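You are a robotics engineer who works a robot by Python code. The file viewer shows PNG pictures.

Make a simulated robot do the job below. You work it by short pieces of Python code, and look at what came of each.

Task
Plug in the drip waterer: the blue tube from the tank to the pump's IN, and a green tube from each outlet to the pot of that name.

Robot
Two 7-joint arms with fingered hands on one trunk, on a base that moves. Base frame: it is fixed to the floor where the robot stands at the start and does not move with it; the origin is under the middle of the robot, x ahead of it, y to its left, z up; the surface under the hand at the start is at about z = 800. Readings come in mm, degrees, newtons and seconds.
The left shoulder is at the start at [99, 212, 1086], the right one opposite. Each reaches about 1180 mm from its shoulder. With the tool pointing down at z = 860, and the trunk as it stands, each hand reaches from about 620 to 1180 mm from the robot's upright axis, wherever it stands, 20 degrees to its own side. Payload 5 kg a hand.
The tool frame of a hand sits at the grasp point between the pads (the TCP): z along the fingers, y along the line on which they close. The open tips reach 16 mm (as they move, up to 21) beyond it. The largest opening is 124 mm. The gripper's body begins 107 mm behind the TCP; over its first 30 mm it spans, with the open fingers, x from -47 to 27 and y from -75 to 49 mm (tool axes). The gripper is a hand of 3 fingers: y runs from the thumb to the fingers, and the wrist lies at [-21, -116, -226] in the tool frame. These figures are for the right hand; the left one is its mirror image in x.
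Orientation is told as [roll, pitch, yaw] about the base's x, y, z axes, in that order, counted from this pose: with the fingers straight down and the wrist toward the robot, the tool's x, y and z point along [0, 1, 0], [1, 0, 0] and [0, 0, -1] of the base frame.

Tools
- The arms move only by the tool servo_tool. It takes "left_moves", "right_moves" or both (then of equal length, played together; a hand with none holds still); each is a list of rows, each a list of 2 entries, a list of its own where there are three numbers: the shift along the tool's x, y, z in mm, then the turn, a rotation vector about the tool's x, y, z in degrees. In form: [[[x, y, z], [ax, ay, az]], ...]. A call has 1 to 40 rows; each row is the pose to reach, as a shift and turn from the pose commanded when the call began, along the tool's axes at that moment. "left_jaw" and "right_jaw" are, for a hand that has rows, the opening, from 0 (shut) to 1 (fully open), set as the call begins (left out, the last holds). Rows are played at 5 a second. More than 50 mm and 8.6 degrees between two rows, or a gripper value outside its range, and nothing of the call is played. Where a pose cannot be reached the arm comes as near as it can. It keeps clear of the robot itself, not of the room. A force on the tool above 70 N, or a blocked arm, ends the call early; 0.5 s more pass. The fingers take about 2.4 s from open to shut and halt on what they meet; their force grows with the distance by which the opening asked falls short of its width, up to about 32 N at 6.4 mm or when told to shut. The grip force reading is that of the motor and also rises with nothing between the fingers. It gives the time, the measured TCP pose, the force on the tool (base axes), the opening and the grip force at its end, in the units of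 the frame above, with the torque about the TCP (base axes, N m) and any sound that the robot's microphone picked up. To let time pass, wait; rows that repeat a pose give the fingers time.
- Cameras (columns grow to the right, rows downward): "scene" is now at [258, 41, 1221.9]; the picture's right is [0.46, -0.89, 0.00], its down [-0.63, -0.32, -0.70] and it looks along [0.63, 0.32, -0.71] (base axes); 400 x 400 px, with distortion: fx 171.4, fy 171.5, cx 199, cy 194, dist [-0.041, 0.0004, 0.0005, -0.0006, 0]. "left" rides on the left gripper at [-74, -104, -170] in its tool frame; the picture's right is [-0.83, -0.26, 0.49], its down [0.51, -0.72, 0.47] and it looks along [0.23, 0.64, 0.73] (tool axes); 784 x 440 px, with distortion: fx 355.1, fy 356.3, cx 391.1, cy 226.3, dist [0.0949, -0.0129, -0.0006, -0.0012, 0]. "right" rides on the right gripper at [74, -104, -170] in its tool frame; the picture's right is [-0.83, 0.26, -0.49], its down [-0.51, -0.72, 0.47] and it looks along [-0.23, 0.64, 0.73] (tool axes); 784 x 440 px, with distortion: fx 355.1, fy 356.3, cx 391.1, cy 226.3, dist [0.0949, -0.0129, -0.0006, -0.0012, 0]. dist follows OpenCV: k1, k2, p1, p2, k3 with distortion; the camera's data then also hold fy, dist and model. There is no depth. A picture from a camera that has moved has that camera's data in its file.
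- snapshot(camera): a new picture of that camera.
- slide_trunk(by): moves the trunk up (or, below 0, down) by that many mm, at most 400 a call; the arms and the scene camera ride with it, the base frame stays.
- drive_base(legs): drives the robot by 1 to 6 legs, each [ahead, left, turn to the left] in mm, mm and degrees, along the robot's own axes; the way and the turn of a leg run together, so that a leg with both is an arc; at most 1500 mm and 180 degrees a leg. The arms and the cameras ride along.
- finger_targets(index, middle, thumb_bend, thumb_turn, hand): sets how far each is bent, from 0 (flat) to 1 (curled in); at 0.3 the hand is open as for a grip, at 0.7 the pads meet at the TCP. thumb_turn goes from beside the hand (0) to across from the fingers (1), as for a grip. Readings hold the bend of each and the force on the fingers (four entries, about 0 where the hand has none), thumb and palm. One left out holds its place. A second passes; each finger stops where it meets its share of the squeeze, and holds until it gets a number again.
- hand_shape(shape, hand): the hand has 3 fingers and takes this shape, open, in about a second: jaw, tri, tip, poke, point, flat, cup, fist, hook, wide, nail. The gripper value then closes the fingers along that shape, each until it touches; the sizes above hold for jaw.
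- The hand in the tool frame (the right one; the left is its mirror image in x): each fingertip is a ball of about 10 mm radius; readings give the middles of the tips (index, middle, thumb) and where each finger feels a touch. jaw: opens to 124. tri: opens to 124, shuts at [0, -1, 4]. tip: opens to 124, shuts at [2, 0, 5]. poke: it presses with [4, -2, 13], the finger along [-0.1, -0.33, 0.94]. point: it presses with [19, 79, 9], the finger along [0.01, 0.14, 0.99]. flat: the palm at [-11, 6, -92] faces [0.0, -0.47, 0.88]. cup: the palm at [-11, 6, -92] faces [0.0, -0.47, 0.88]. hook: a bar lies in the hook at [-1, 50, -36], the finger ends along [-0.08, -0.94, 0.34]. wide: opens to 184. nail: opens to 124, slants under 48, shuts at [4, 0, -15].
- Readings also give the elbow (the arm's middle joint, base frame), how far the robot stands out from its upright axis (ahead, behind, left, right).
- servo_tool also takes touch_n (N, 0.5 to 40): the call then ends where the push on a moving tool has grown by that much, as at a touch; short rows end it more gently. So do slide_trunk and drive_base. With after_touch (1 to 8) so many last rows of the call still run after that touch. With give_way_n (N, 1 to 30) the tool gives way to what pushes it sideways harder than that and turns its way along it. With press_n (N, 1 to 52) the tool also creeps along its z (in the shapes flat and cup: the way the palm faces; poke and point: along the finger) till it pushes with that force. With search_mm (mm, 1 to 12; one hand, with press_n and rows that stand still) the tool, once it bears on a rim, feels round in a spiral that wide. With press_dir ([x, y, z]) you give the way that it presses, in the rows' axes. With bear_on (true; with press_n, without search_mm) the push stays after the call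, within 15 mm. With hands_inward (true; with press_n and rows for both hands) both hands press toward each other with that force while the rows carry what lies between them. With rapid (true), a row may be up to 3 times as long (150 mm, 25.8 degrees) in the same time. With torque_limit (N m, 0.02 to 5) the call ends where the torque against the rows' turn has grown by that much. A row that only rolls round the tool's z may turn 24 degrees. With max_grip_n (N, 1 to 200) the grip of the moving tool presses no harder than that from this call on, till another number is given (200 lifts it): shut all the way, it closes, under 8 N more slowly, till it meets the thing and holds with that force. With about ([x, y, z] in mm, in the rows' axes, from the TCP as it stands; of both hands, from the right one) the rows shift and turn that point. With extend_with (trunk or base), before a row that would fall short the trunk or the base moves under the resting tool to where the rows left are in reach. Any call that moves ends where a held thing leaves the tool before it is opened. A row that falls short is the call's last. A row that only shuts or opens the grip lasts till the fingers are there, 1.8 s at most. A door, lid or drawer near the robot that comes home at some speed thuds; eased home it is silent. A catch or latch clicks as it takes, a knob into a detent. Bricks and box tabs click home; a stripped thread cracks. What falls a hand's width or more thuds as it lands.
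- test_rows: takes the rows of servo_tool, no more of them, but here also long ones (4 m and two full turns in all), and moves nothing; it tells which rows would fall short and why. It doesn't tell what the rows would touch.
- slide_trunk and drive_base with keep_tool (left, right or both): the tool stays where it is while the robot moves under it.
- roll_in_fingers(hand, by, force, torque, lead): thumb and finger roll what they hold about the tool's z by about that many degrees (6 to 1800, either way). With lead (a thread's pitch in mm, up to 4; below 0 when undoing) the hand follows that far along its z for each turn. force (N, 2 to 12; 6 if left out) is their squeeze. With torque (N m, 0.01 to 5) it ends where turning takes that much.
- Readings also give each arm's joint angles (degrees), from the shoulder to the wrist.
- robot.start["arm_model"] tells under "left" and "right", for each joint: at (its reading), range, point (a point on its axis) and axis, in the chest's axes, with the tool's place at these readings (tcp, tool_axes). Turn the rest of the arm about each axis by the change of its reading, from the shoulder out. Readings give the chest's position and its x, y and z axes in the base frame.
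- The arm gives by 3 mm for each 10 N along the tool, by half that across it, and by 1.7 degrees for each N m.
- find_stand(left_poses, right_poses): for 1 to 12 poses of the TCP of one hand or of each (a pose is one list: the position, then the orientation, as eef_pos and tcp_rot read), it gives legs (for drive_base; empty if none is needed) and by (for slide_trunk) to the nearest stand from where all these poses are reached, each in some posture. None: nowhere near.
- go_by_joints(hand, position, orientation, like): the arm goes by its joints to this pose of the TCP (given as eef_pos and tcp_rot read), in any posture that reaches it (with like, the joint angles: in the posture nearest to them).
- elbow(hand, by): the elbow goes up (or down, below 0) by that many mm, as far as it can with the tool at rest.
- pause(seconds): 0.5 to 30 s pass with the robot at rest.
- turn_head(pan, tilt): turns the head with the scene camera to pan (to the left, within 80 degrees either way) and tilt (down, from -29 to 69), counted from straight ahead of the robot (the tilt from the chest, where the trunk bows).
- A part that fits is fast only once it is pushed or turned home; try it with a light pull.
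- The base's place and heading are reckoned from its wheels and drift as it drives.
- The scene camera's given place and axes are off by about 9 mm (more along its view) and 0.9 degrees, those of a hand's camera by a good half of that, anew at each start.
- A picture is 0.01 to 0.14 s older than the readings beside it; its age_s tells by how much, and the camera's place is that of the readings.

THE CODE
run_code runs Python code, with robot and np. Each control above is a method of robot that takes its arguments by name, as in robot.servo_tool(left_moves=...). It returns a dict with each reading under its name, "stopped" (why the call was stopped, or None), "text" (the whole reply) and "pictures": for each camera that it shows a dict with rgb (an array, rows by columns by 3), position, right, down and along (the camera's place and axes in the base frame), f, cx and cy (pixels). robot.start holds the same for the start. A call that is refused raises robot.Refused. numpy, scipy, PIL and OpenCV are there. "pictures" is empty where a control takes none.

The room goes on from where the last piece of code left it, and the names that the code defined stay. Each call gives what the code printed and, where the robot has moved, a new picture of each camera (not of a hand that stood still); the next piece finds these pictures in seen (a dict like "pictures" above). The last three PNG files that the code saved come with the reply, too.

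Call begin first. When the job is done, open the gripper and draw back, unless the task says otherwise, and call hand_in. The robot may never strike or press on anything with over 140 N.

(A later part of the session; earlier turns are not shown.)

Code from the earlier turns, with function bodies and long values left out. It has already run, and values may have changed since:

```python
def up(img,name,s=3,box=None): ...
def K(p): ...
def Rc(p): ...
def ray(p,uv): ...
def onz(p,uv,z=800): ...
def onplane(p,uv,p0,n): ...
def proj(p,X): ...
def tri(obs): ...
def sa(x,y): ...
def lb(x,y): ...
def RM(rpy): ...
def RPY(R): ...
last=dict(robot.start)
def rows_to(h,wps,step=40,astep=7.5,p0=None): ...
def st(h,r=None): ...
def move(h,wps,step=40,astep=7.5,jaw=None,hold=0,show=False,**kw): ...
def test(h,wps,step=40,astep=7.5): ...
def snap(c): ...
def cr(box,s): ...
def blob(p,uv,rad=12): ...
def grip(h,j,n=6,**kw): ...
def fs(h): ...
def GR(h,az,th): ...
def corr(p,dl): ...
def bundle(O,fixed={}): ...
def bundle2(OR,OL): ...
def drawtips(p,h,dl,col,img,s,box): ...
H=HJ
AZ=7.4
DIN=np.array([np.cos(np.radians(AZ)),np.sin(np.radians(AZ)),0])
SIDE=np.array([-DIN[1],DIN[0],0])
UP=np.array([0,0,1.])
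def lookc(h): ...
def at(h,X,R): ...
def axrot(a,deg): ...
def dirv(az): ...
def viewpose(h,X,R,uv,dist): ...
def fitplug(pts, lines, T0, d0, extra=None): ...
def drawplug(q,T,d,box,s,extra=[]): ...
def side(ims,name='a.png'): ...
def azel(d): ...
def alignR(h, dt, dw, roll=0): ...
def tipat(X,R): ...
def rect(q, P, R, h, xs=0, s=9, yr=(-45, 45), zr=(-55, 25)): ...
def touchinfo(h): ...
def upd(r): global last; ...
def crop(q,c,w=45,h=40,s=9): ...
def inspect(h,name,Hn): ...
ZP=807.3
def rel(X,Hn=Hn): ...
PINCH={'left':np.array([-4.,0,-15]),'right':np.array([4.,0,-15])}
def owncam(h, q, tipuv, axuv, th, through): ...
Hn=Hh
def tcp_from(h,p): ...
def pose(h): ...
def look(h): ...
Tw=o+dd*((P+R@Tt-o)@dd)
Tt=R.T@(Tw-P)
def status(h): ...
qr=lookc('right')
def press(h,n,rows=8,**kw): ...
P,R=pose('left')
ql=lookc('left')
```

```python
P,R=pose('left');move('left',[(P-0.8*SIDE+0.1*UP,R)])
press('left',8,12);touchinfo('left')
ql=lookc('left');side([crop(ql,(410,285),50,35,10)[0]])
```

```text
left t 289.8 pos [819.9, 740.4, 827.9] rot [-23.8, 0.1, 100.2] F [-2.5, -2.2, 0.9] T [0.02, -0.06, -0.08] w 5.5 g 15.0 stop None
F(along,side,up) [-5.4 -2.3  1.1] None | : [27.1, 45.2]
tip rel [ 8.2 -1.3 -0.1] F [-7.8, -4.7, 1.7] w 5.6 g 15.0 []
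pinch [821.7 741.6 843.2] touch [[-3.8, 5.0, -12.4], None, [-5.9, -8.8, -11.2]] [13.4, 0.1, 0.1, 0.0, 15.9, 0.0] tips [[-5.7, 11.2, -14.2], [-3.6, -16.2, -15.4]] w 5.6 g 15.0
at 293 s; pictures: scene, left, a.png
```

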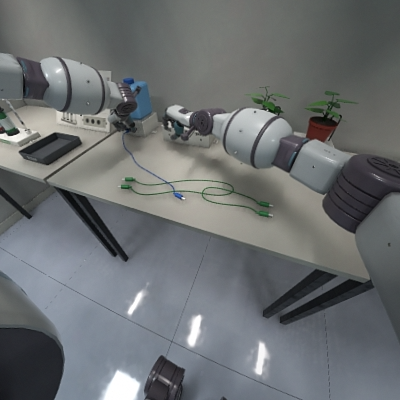

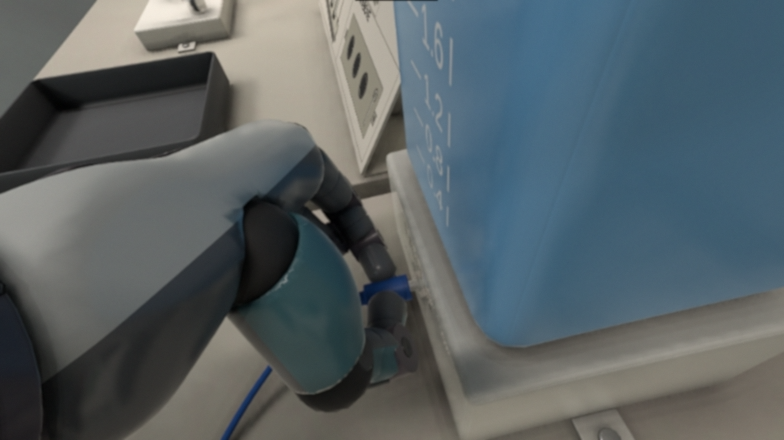

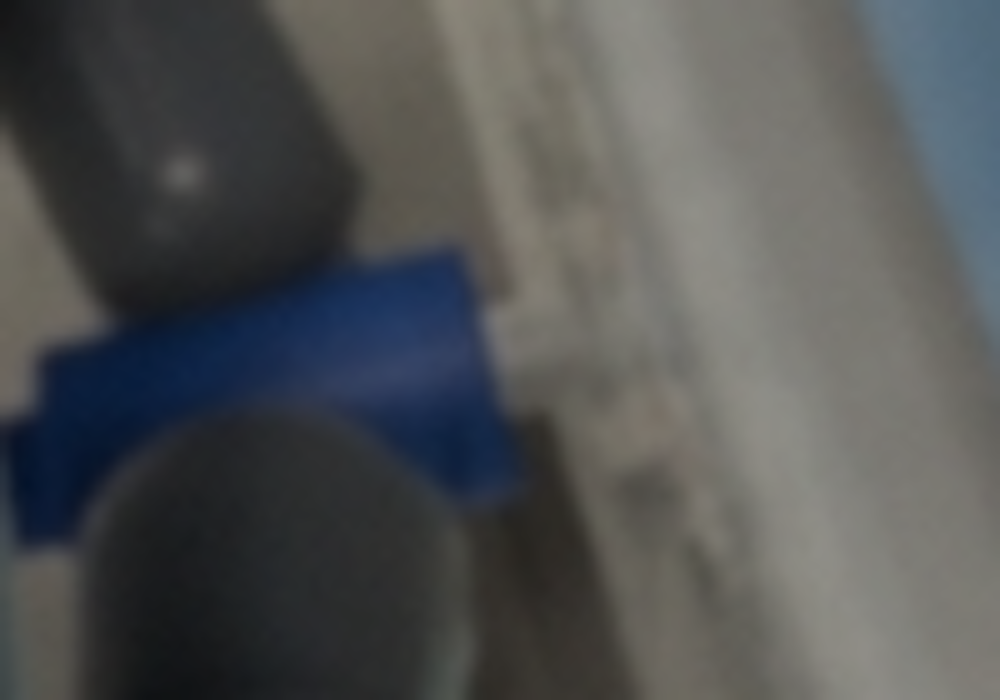

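```python
P,R=pose('left');move('left',[(P-1.0*SIDE+0.3*UP,R)])
press('left',11,14);touchinfo('left')
ql=lookc('left');side([crop(ql,(410,285),50,35,10)[0]])
```

```text
left t 293.3 pos [823.4, 739.9, 829.0] rot [-23.9, -0.1, 100.4] F [-6.0, -1.5, 0.1] T [0.05, -0.06, -0.01] w 6.0 g 15.3 stop None
F(along,side,up) [-9.4 -1.3  1.7] None | : [27.1, 45.2]
tip rel [10.1 -1.8  0.7] F [-8.6, -2.4, 3.1] w 6.2 g 15.1 []
pinch [823.6 741.3 844.1] touch [[-3.4, 5.0, -11.7], None, [-5.4, -9.4, -12.5]] [14.5, 0.0, 0.0, 0.1, 14.9, 0.1] tips [[-5.7, 11.2, -14.2], [-2.9, -16.3, -16.5]] w 6.2 g 15.1
at 297 s; pictures: scene, a.png
```

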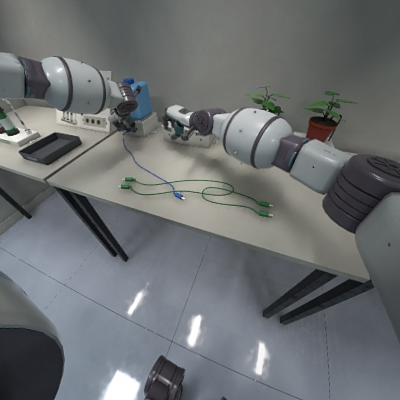

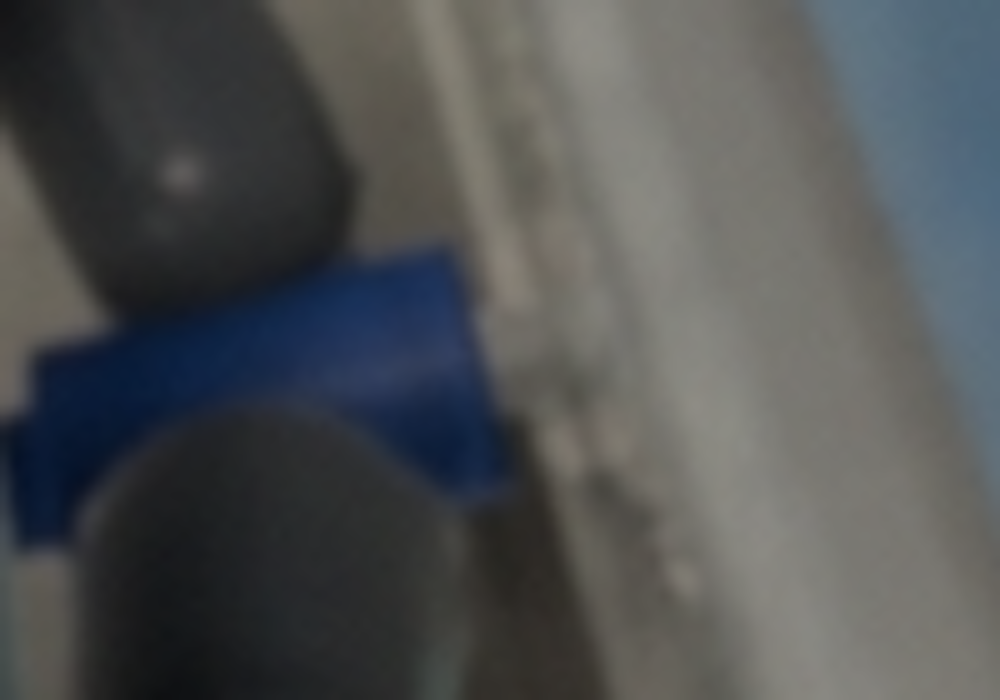

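```python
P,R=pose('left');move('left',[(P-0.3*SIDE+0.5*UP,R)],jaw=0.0,max_grip_n=24,hold=3);touchinfo('left')
r=press('left',15,14);touchinfo('left');print(r['text'][-300:])
ql=lookc('left');side([crop(ql,(410,285),50,35,10)[0]])
```

```text
left t 297.8 pos [826.0, 740.9, 827.5] rot [-23.5, 0.1, 100.5] F [-9.8, -3.5, -0.3] T [0.05, -0.11, -0.09] w 5.5 g 23.4 stop None
pinch [823.4 741.1 844.3] touch [[-5.3, 4.6, -10.2], None, [-6.1, -8.8, -10.6]] [20.2, 0.0, 0.0, 0.0, 21.3, 0.0] tips [[-5.7, 11.2, -14.2], [-4.0, -15.9, -16.7]] w 5.5 g 23.4
F(along,side,up) [-12.4  -2.2   0.9] None | heard: snap
tip rel [13.9 -1.   1.2] F [-16.4, -4.8, 1.2] w 5.4 g 24.1 ['heard: snap']
pinch [827.3 742.6 844.6] touch [[-5.5, 5.2, -10.8], None, [-5.7, -9.0, -11.3]] [20.6, 0.0, 0.0, 0.1, 23.0, 0.0] tips [[-5.7, 11.2, -14.2], [-2.2, -16.0, -17.2]] w 5.4 g 24.1
00.0]
trunk travel left (down, up): [-271.0, 293.0]
robot x, y, heading: [-2.3, -2.2, 0.1]
stands out: [862.0, 299.0, 806.0, 283.0]
chest position: [82.1, -0.0, 1093.8]
chest axes: [[0.8062, 0.0004, -0.5916], [-0.0001, 1.0, 0.0005], [0.5916, -0.0004, 0.8062]]
head pan, tilt: [27.1, 45.2]
heard: snap
at 301 s; pictures: scene, left, a.png
```

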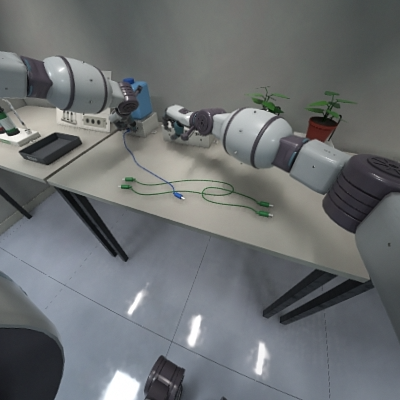

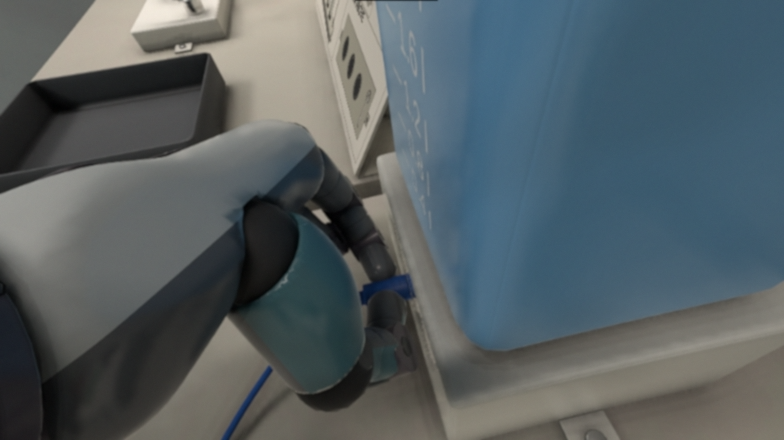

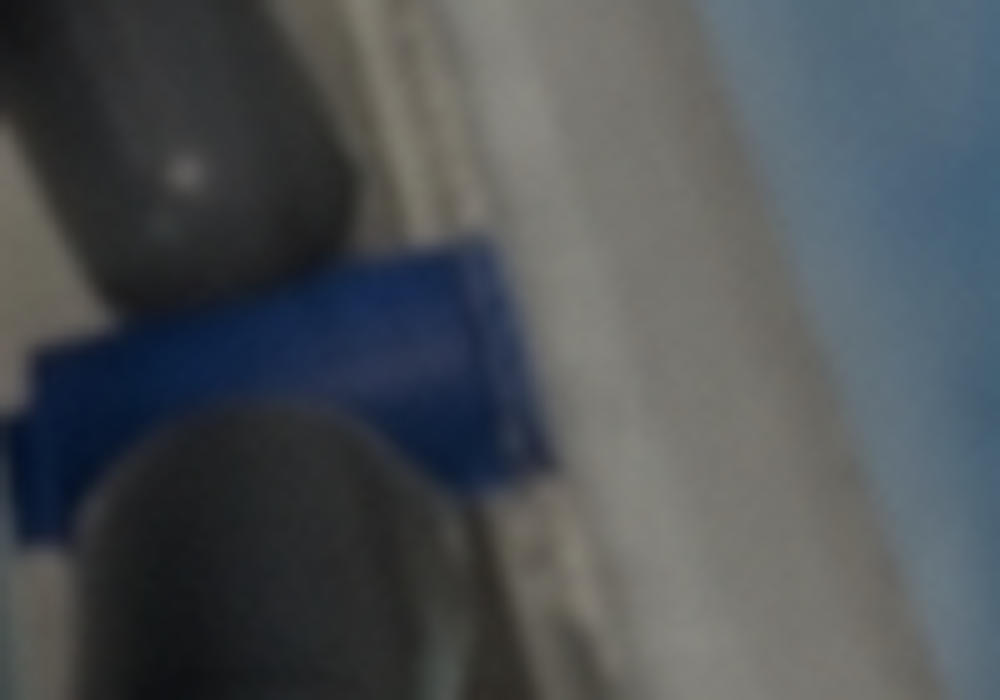

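```python
def relax(h,tol=2.0):
    for i in range(5):
        r=upd(robot.pause(seconds=0.6));F=np.array(r.get(h+'_mean force',r[h+'_ft_force']));print('F',np.array([F@DIN,F@SIDE,F[2]]))
        if np.linalg.norm(F)<tol: break
        P,R=pose(h);move(h,[(P+np.clip(F*0.16,-2.5,2.5),R)])
relax('left');status('left')
grip('left',0.24,8);touchinfo('left')
P,R=pose('left')
move('left',[(P-6*DIN+25*UP,R),(P-55*DIN+45*UP,R)],step=10)
qr=lookc('right');ql=lookc('left');side([crop(ql,proj(ql,Hn-15*DIN),50,35,8)[0],crop(qr,(295,190),35,25,11)[0]])
```

```text
F [-15.4  -2.6   1.4]
left t 302.4 pos [830.1, 740.4, 827.6] rot [-23.5, 0.2, 100.5] F [-9.3, -1.2, 1.9] T [0.06, -0.1, -0.04] w 5.1 g 24.0 stop None
F [-7.6  0.5  0.5]
left t 303.4 pos [829.4, 742.3, 828.9] rot [-23.4, 0.2, 100.6] F [-5.5, -0.4, 0.9] T [0.02, -0.01, -0.02] w 5.1 g 24.2 stop None
F [-4.4  0.2  0.4]
left t 304.5 pos [829.3, 742.3, 828.9] rot [-23.4, 0.2, 100.5] F [-2.8, -1.2, 0.6] T [0.04, 0.03, -0.06] w 5.1 g 23.2 stop None
F [-2.7  0.7  0.6]
left t 305.4 pos [829.3, 742.3, 828.9] rot [-23.4, 0.2, 100.5] F [-3.2, 0.1, 1.5] T [0.05, 0.04, -0.01] w 5.1 g 24.3 stop None
F [-3.3 -0.3  0.5]
left t 306.4 pos [829.0, 742.0, 828.8] rot [-23.4, 0.2, 100.5] F [-1.9, 1.6, 1.3] T [0.03, -0.01, -0.04] w 5.0 g 23.9 stop None
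tip rel [13.2 -1.3  1.1] F [-1.9, 1.6, 1.3] w 5.0 g 23.9 []
pinch [827.6 740.1 843. ] touch None [0.1, 0.0, 0.1, 0.0, 0.0, 0.0] tips [[-4.1, 24.3, -15.2], [-2.8, -26.3, -16.2]] w 30.9 g 0.2
left t 311.3 pos [774.3, 734.3, 874.8] rot [-23.5, 0.2, 100.4] F [-0.5, 0.1, -0.6] T [-0.04, -0.02, 0.0] w 30.9 g 0.0 stop None
at 312 s; pictures: scene, left, a.png
```

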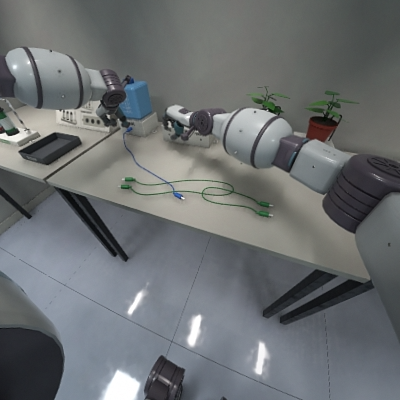

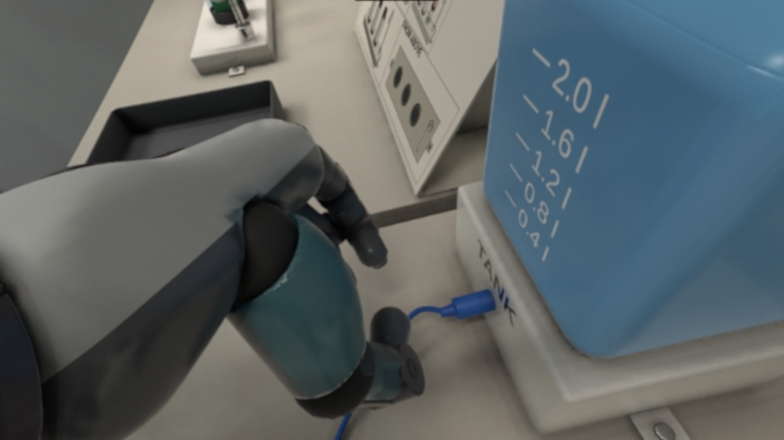

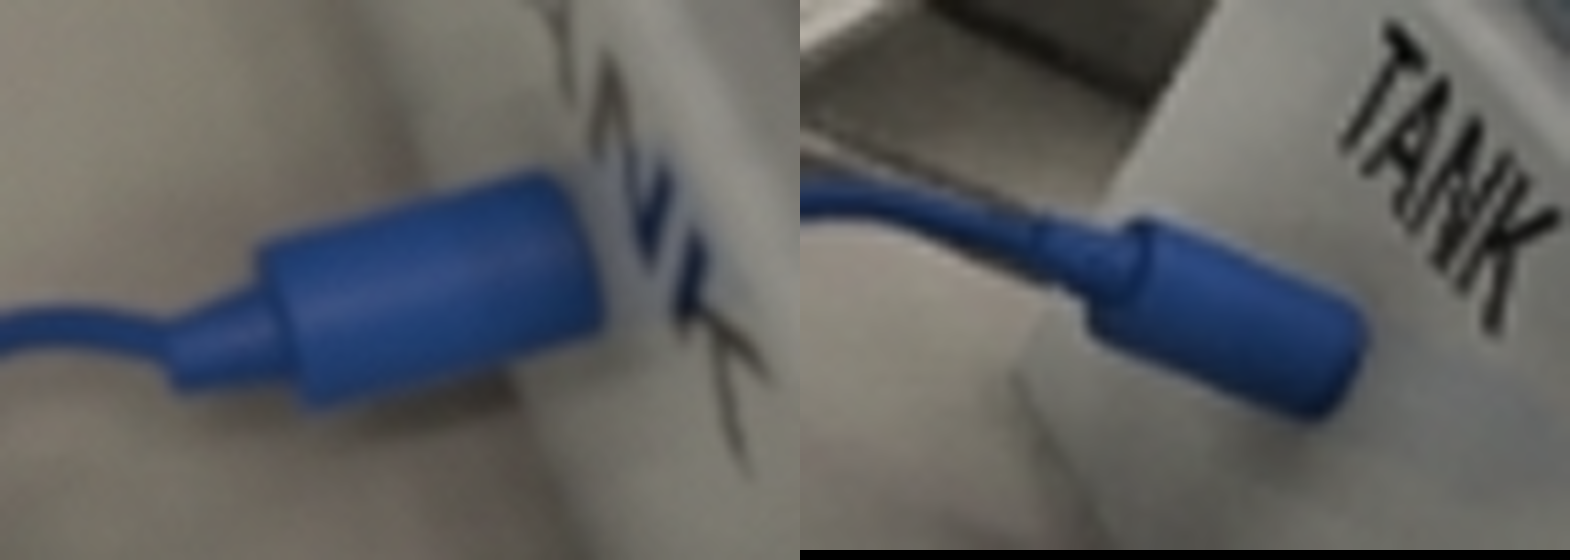

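```python
move('left',[((700,700,980),GR('left',-30,25))])
Pv,Rv,cam=viewpose('right',(590,370,805),RM((0,0,80)),(230,200),330);print(Pv,cam)
move('right',[((760,400,930),RM((0,-20,75))),(Pv,Rv)])
qr=lookc('right');up(qr['rgb'],'a.png',3,(60,20,420,400))
```

```text
left t 313.9 pos [699.2, 697.6, 978.7] rot [-24.9, -0.2, 59.8] F [-0.7, 0.3, 0.3] T [0.02, 0.03, -0.02] w 30.9 g 0.1 stop None
[701.7 283.8 911.1] [ 611.3  191.  1081.4]
right t 315.7 pos [700.9, 282.3, 911.3] rot [-0.2, -0.1, 80.2] F [-0.1, -0.4, 0.2] T [-0.01, 0.0, 0.0] w 30.8 g 0.0 stop None
at 316 s; pictures: scene, right, left, a.png
```

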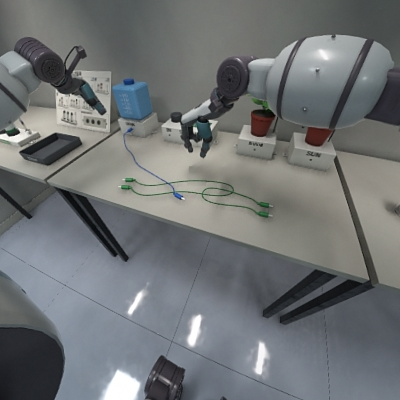

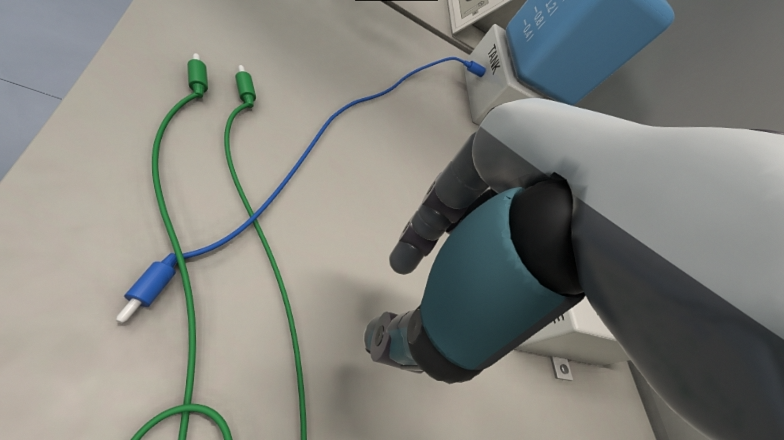

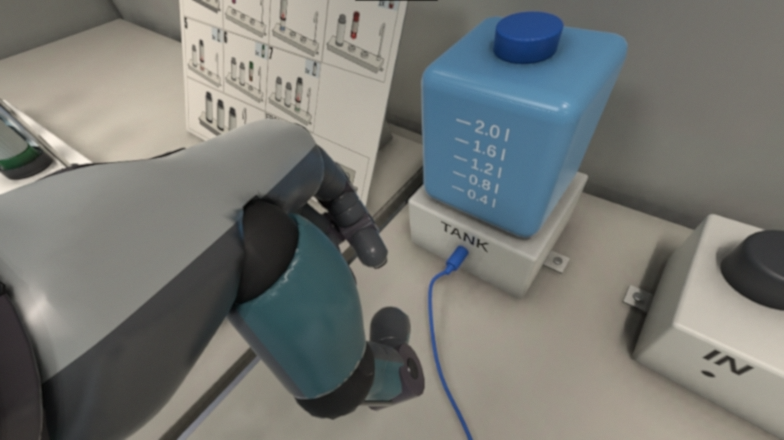

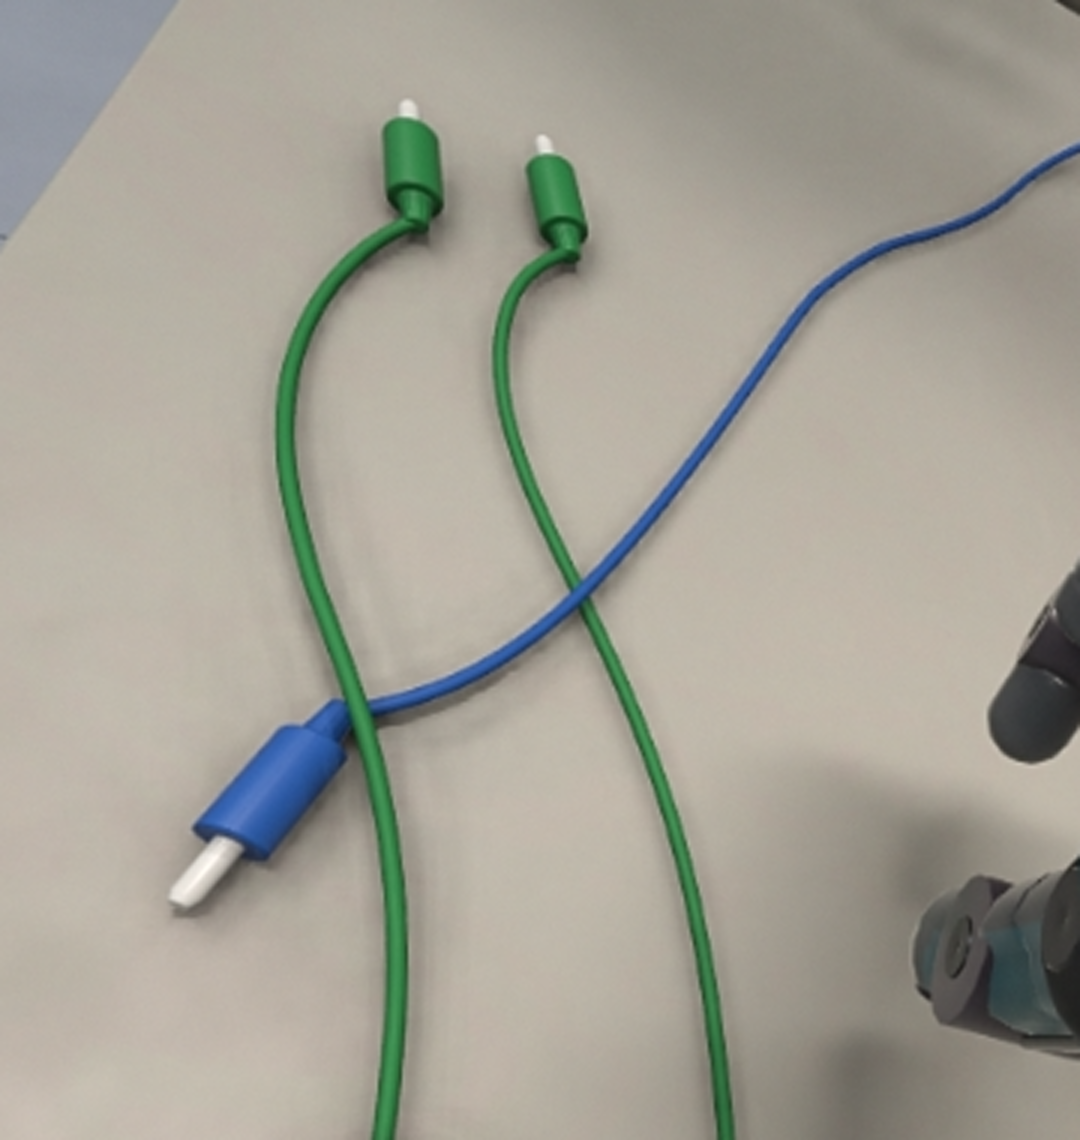

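```python
c_=cr((60,20),3)
def onplug(q,tip,rear,z=ZP):
    T=onz(q,tip,z);B=onz(q,rear,z);d=(T-B)/np.linalg.norm(T-B);print('tip',T,'rear',B,'len',np.linalg.norm(T-B).round(1),'az',azel(d)[0]);return T,d
TA2,dA2=onplug(qr,c_(408,105),c_(418,224));TA1,dA1=onplug(qr,c_(543,141),c_(569,256));Tb2,db2=onplug(qr,c_(178,903),c_(342,706))
print('blue',[onz(qr,c_(*p),803) for p in [(480,665),(580,595),(700,450),(820,290),(960,220)]])
upd(robot.hand_shape(shape='nail',hand='right'));grip('right',0.2,9);fs('right')
az=azel(dA2)[0];Xg=TA2-30*dA2;Rg=GR('right',az,25)
test('right',[at('right',(600,400,920),GR('right',az,25)),at('right',Xg+[0,0,40],Rg),at('right',Xg+[0,0,4],Rg),at('right',Xg+[20,-20,70],Rg),at('right',(725,410,860),GR('right',70,25)),at('right',(725,410,812),GR('right',70,25))])
```

```text
tip [512.4 503.  807.3] rear [532.2 457.9 807.3] len 49.2 az 113.7
tip [547.7 518.7 807.3] rear [570.3 474.6 807.3] len 49.5 az 117.2
tip [568.2 256.5 807.3] rear [575.6 305.6 807.3] len 49.7 az -98.5
blue [array([597.5, 328.7, 803. ]), array([612.5, 358.8, 803. ]), array([628.3, 425.6, 803. ]), array([648.7, 523.5, 803. ]), array([697.1, 609.5, 803. ])]
nail 26.1 [0.72, 0.93, 0.5, 1.0] [[4.6, 22.1, -15.0], [-13.9, -4.7, -56.6], [3.6, -23.7, -17.9]] [0.0, 0.1, 0.0, 0.0, 0.0, 0.0] 0.1
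every row is in reach
right fingertips at the last pose, as now bent (base frame): [[746.0, 406.0, 812.0], [709.0, 383.0, 843.0], [702.0, 419.0, 813.0]]
at 321 s; pictures: scene, right
```

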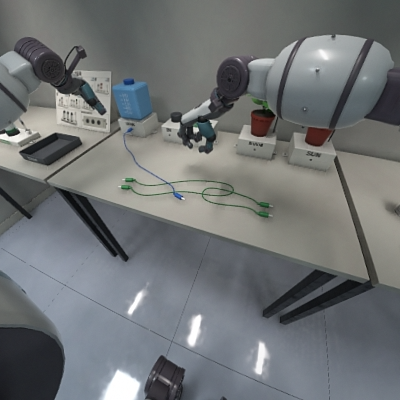

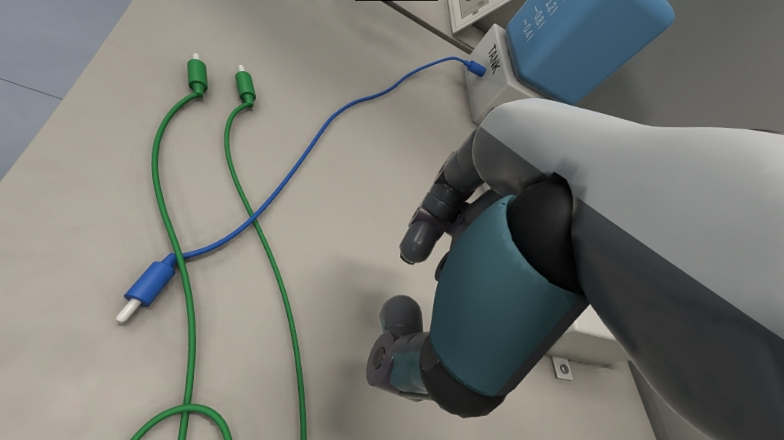

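```python
PT={'left':np.array([-1.,0,4.2]),'right':np.array([1.,0,4.2])};PN={'left':np.array([-4.,-0.5,-15.5]),'right':np.array([4.,-0.5,-16.])}
upd(robot.hand_shape(shape='tip',hand='right'));grip('right',0.19,9);fs('right');PINCH['right']=PT['right']
Xg=TA2-27*dA2;Rg=axrot(dA2,2)@GR('right',az,4);print(Rg[:,1].round(3).tolist())
wl=[at('right',(600,400,920),Rg),at('right',Xg+[0,0,40],Rg)]
test('right',wl+[at('right',Xg+[0,0,4],Rg),at('right',Xg+[20,-20,40],Rg),at('right',(725,410,850),GR('right',75,4)),at('right',(725,410,812),GR('right',75,4))])
```

```text
tip 22.8 [0.62, 0.93, 0.63, 1.0] [[1.6, 20.6, 4.6], [-13.5, -4.3, -57.0], [0.4, -21.9, 4.2]] [0.0, 0.0, 0.0, 0.0, 0.0, 0.1] 0.1
[0.915, 0.402, -0.035]
every row is in reach
right fingertips at the last pose, as now bent (base frame): [[745.0, 408.0, 811.0], [715.0, 396.0, 872.0], [703.0, 417.0, 812.0]]
at 326 s; pictures: scene, right
```

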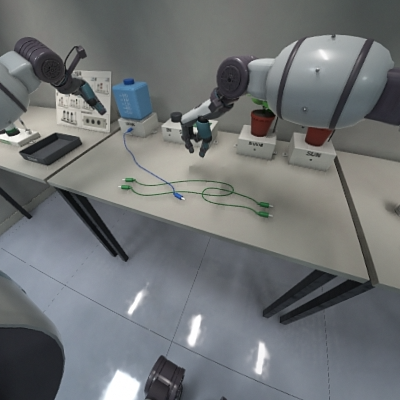

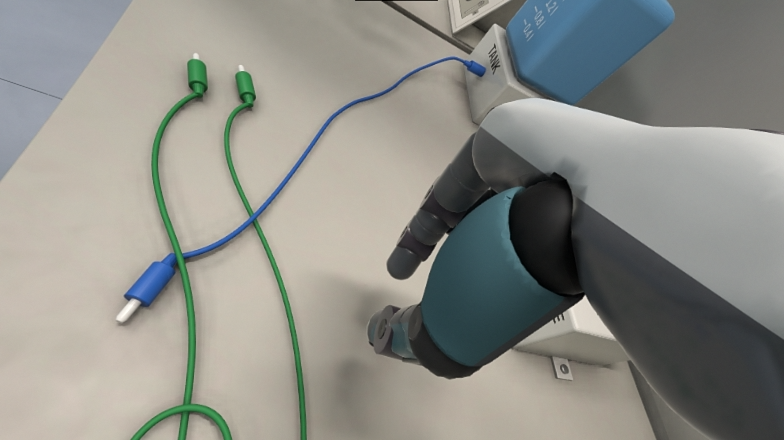

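```python
move('right',wl);move('right',[at('right',Xg+[0,0,20],Rg)],hold=1)
qr=lookc('right');side([drawplug(qr,TA2,dA2,(320,240,450,370),8)])
```

```text
right t 329.0 pos [522.3, 480.6, 851.2] rot [4.1, 2.2, 23.8] F [0.1, 1.0, 0.7] T [0.0, -0.01, 0.03] w 22.9 g 0.1 stop None
right t 330.5 pos [523.8, 474.8, 831.7] rot [4.1, 1.6, 23.8] F [-0.5, -0.1, -0.2] T [-0.02, 0.02, 0.02] w 22.9 g 0.0 stop None
at 331 s; pictures: scene, right, a.png
```

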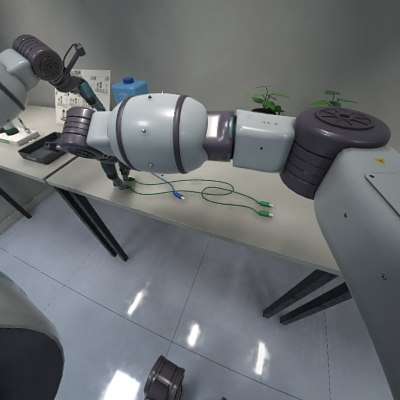

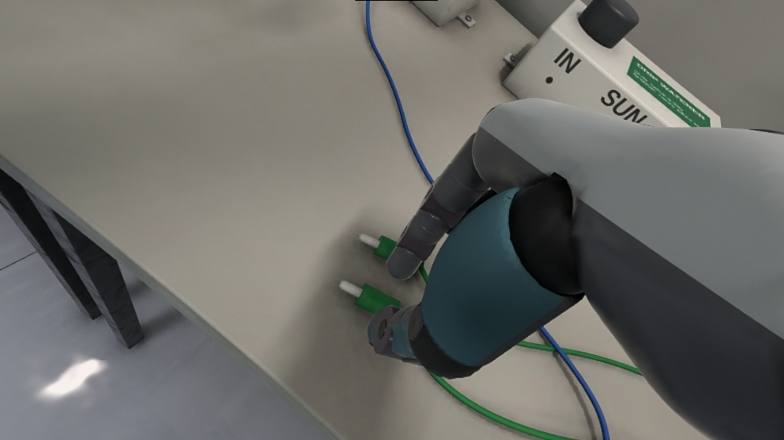

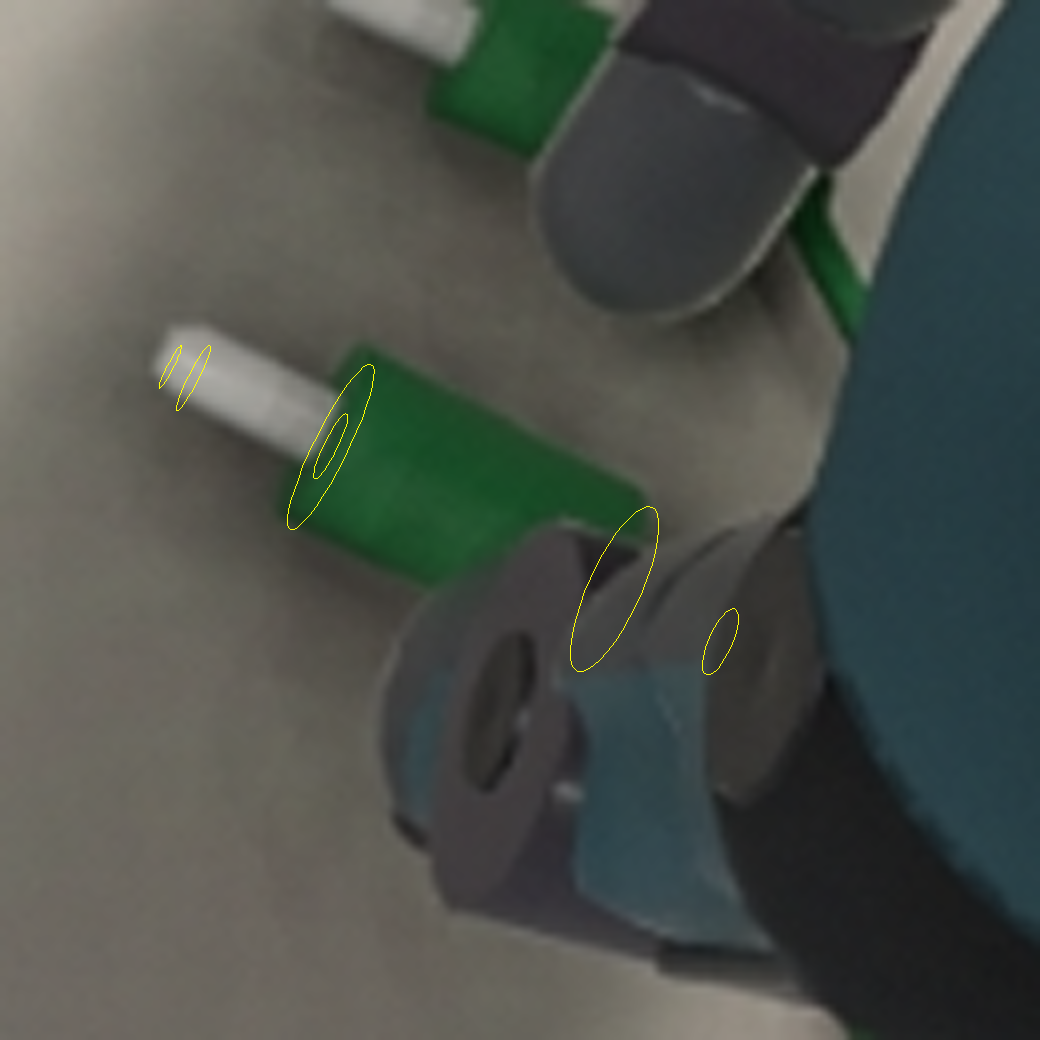

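```python
def gap(h): t=np.array(last[h+'_fingertips']);return round(float(np.linalg.norm(t[0]-t[2])),1)
Xg=TA2-26*dA2+np.array([0.7,0.3,0])
move('right',[at('right',Xg+[0,0,8],Rg),at('right',Xg+[0,0,-2],Rg)],step=2,touch_n=2.5);touchinfo('right')
P,R=pose('right');dn=(R.T@[0,0,-1.]).tolist()
grip('right',0.0,10,press_n=3,press_dir=dn,max_grip_n=7);touchinfo('right');print(gap('right'))
P,R=pose('right');zg=P[2]
r=move('right',[(P+[0,0,15],R)],step=5);touchinfo('right');print(gap('right'))
if gap('right')>27 and not r['stopped']:
    R2=axrot(UP,70-az)@R
    r=move('right',[(P+[30,0,55],R),(np.array([680,470,zg+60]),axrot(UP,-20)@R),(np.array([778,440,zg+25]),R2),(np.array([778,440,zg+6]),R2)],step=18,astep=5);touchinfo('right');print(gap('right'))
    if not r['stopped']:
        move('right',[(np.array([778,440,zg-4]),R2)],step=2,touch_n=2);touchinfo('right')
    grip('right',0.25,7)
    P,R=pose('right');move('right',[(P+[0,0,60],R)],step=15)
up(snap('scene')['rgb'],'a.png',5,(90,110,300,250))
```

```text
right t 333.6 pos [523.3, 477.1, 816.9] rot [4.2, 2.2, 23.8] F [0.3, -0.3, 0.0] T [0.01, 0.0, 0.02] w 23.5 g 0.0 stop stopped in row 10 (right hand): the force on the tool changed by as much as was asked; the commanded pose now lies on the row's line, as far along as the tool got
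pinch [522.6 478.8 813.6] touch None [0.3, 0.1, 0.1, 0.0, 0.0, 0.0] tips [[1.6, 20.6, 4.6], [-0.5, -21.7, 2.6]] w 23.5 g 0.0
pinch [523.6 479.5 813.2] touch [[3.2, 9.1, 9.5], None, [-0.1, -6.6, 5.5]] [6.9, 0.0, 0.0, 0.0, 5.4, 0.0] tips [[2.3, 14.2, 5.3], [0.2, -14.9, 3.4]] w 12.3 g 6.7
29.2
right t 338.0 pos [522.6, 477.3, 830.8] rot [4.2, 2.2, 23.8] F [-1.2, -0.7, -0.1] T [-0.03, 0.0, 0.02] w 12.3 g 6.8 stop None
pinch [520.3 477.6 826.5] touch [[1.8, 7.7, 6.9], None, [0.2, -7.7, 6.2]] [5.0, 0.0, 0.0, 0.0, 5.0, 0.0] tips [[2.3, 14.2, 5.3], [0.2, -14.9, 3.4]] w 12.3 g 6.8
29.2
right t 341.9 pos [761.3, 444.9, 850.5] rot [4.2, 1.7, -15.4] F [0.4, -0.2, 0.1] T [-0.01, 0.01, 0.01] w 12.3 g 7.2 stop None
pinch [760.  446.9 847.3] touch [[2.4, 6.4, 6.7], None, [0.9, -7.8, 5.7]] [4.8, 0.0, 0.0, 0.0, 4.8, 0.0] tips [[2.3, 14.2, 5.3], [0.2, -14.9, 3.4]] w 12.3 g 7.2
29.2
right t 343.6 pos [764.8, 443.0, 843.7] rot [4.1, 1.6, -16.2] F [-0.2, 0.3, -0.3] T [-0.03, 0.0, 0.04] w 12.3 g 6.7 stop None
pinch [764.6 443.3 839.3] touch [[1.3, 6.9, 6.7], None, [-0.3, -7.9, 6.8]] [4.9, 0.0, 0.0, 0.1, 4.8, 0.0] tips [[2.3, 14.2, 5.3], [0.2, -14.9, 3.4]] w 12.3 g 6.7
right t 347.4 pos [765.3, 442.0, 901.8] rot [4.1, 1.6, -16.2] F [-0.5, 0.4, -0.2] T [0.01, 0.01, 0.01] w 32.6 g 0.0 stop None
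at 347 s; pictures: scene, right, a.png
```

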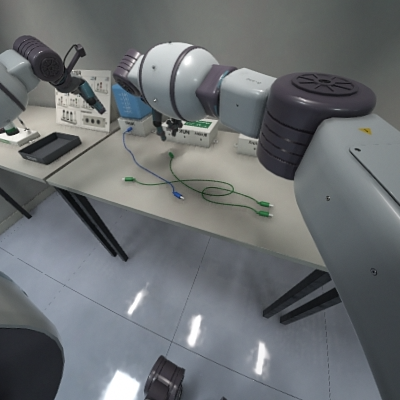

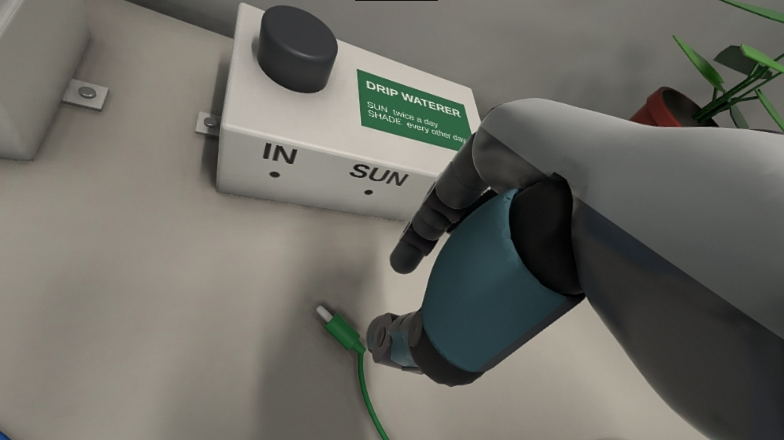

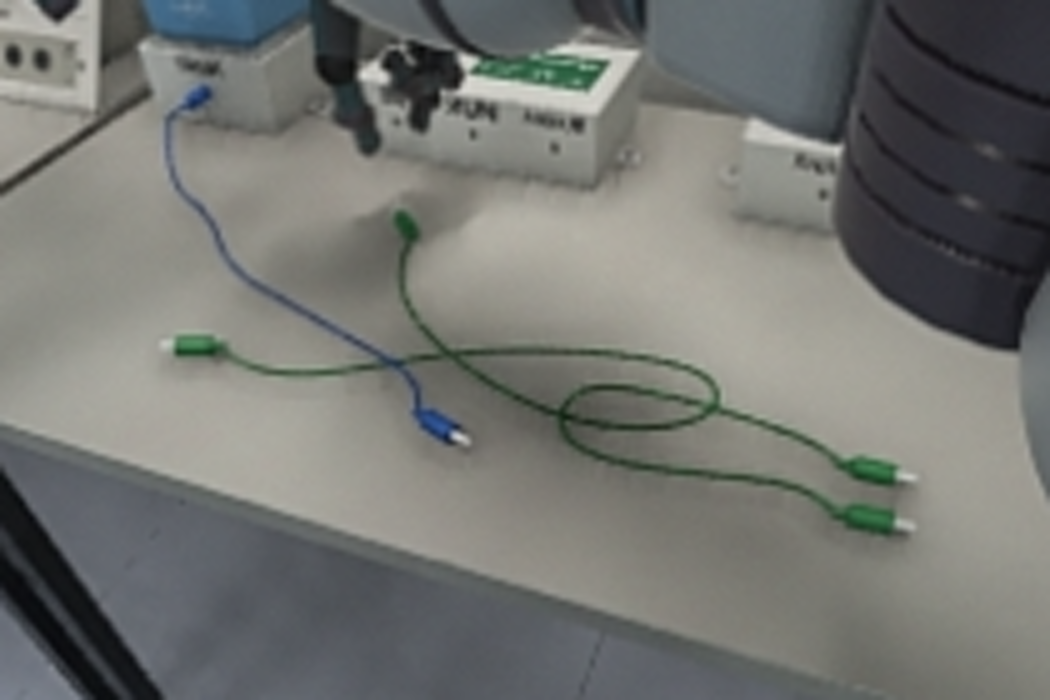

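```python
def move(h,wps,step=40,astep=7.5,jaw=None,hold=0,show=False,**kw):
    rows=rows_to(h,wps,step,astep); rows+= [rows[-1]]*hold
    a={h+'_moves':rows}
    if jaw is not None: a[h+'_jaw']=jaw
    r=upd(robot.servo_tool(**a,**kw))
    tail=r['text'].split('head pan, tilt')[1].split('\n',1);tail=tail[1] if len(tail)>1 else ''
    r['err']=float(np.linalg.norm(np.array(r[h+'_eef_pos'])-np.array(wps[-1][0])))
    print(h,'t',r['clock'],r[h+'_eef_pos'],r[h+'_tcp_rot'],'F',r[h+'_ft_force'],'g',r[h+'_gripper_force'],'gap',gap(h),'err %.1f'%r['err'],tail[:260])
    return r
Pv,Rv,cam=viewpose('right',(580,295,805),RM((0,0,80)),(230,200),290);print(Pv,cam)
move('right',[((720,330,930),RM((0,0,20))),(Pv,Rv)])
qr=lookc('right');i1,c_,br=crop(qr,(230,200),70,60,7);side([i1])
```

```text
[689.1 230.5 877.6] [ 598.7  137.7 1047.9]
right t 350.7 [689.8, 230.5, 877.0] [0.4, -0.3, 79.9] F [0.3, -0.3, -0.1] g 0.1 gap 52.1 err 0.9
at 351 s; pictures: scene, right, a.png
```

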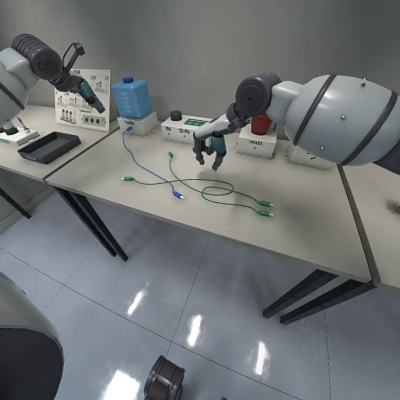

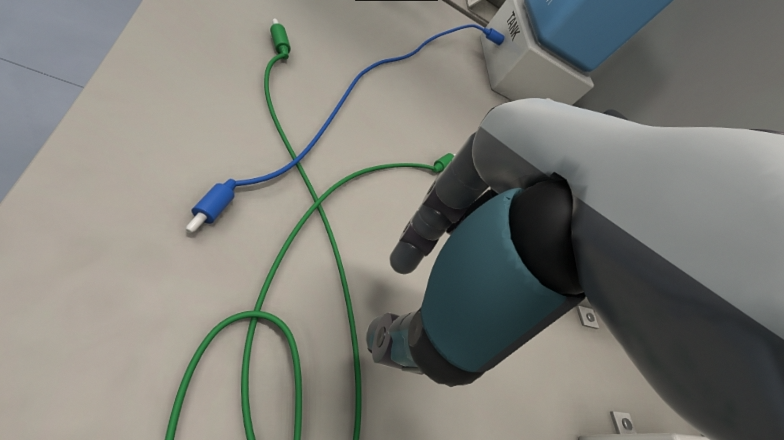

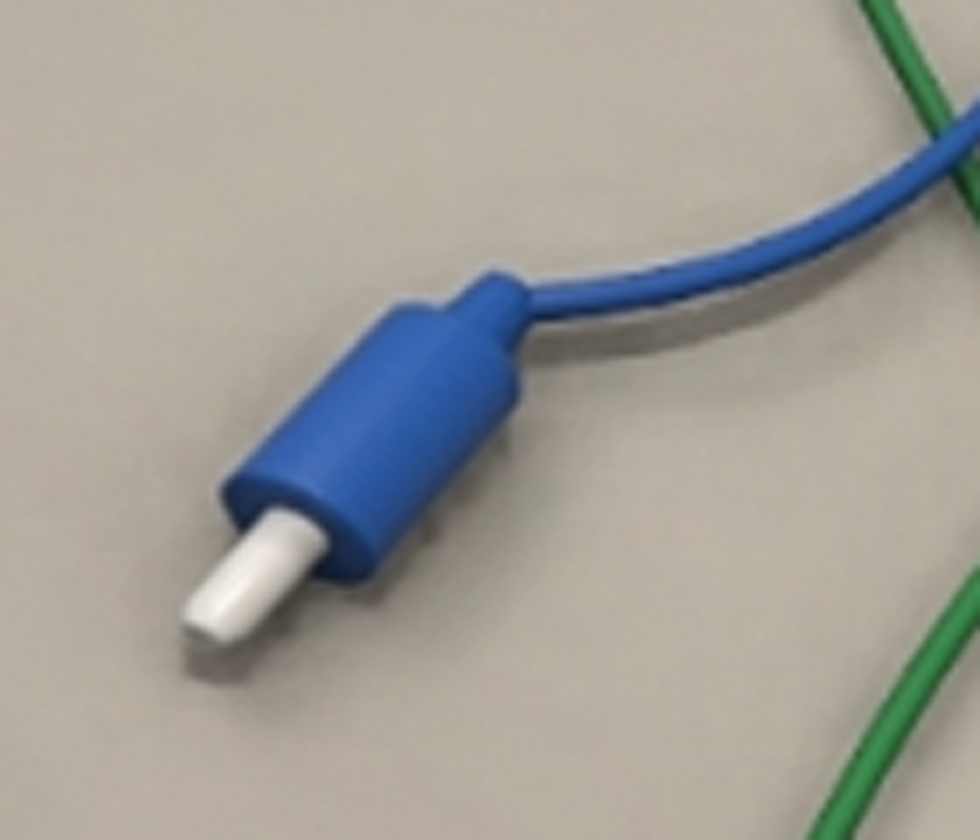

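```python
T,d=onplug(qr,c_(203,632),c_(505,296))
move('right',[((740,60,950),RM((0,-10,80)))])
PINCH['left']=PN['left'];az=azel(d)[0];Xg=T-30*d;Rg=axrot(d,1.5)@GR('left',az,27)
wl=[at('left',(620,420,920),GR('left',-70,27)),at('left',Xg+[0,0,45],Rg)]
test('left',wl+[at('left',Xg+[0,0,3],Rg),at('left',Xg+[30,30,45],Rg),at('left',H['IN']-70*DIN,GR('left',AZ+3,25)),at('left',H['IN']-15*DIN,GR('left',AZ+3,25))])
```

```text
tip [567.8 261.9 807.3] rear [577.1 310.1 807.3] len 49.1 az -100.9
right t 352.8 [736.9, 59.2, 949.6] [0.2, -9.9, 80.0] F [0.4, -0.9, 0.6] g 0.1 gap 52.1 err 3.2 
every row is in reach
left fingertips at the last pose, as now bent (base frame): [[852.0, 546.0, 840.0], [824.0, 512.0, 871.0], [859.0, 496.0, 840.0]]
at 353 s; pictures: scene, right
```

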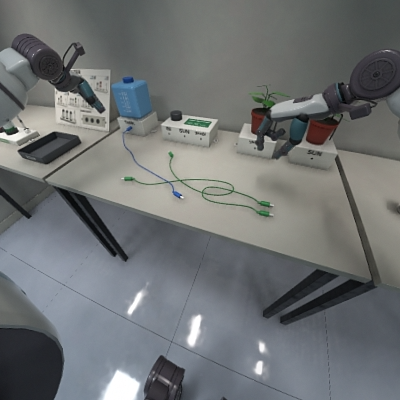

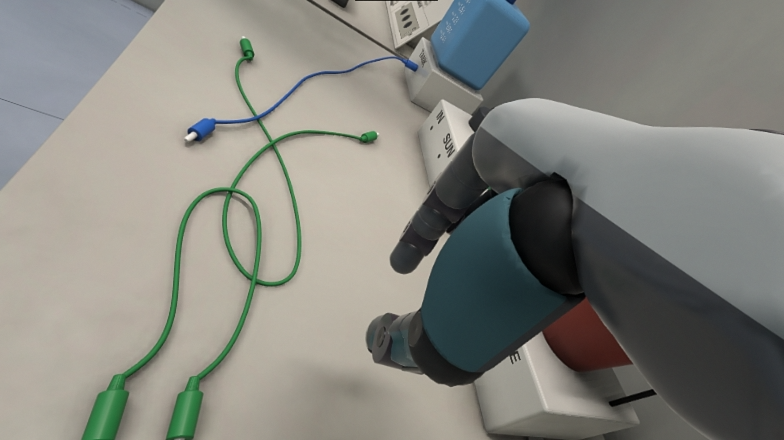

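```python
move('left',wl,jaw=0.2);move('left',[at('left',Xg+[0,0,22],Rg)],hold=2)
move('left',[at('left',Xg+[0,0,9],Rg),at('left',Xg+[0,0,-1],Rg)],step=2,touch_n=2.5);touchinfo('left')
ql=lookc('left'); side([drawplug(ql,T,d,(340,230,470,350),8)])
```

```text
left t 356.0 [573.8, 286.6, 836.8] [-27.1, -1.4, -10.9] F [-0.5, 0.5, -0.9] g 0.1 gap 44.9 err 1.2 
left t 356.9 [572.6, 287.8, 815.9] [-27.1, -1.4, -10.9] F [0.2, 0.1, 0.3] g 0.1 gap 44.9 err 2.5 
left t 359.8 [573.3, 286.7, 795.9] [-27.1, -1.4, -10.9] F [-0.2, -0.2, 1.4] g 0.1 gap 45.1 err 5.3 stopped in row 12 (left hand): the force on the tool changed by as much as was asked; the commanded pose now lies on the row's line, as far along as the tool got
pinch [572.4 290.8 811.7] touch [None, None, [3.4, -25.7, -5.4]] [0.0, 0.0, 0.1, 0.0, 0.6, 0.0] tips [[-5.1, 21.8, -14.3], [-3.3, -23.2, -16.9]] w 25.2 g 0.1
at 360 s; pictures: scene, left, a.png
```

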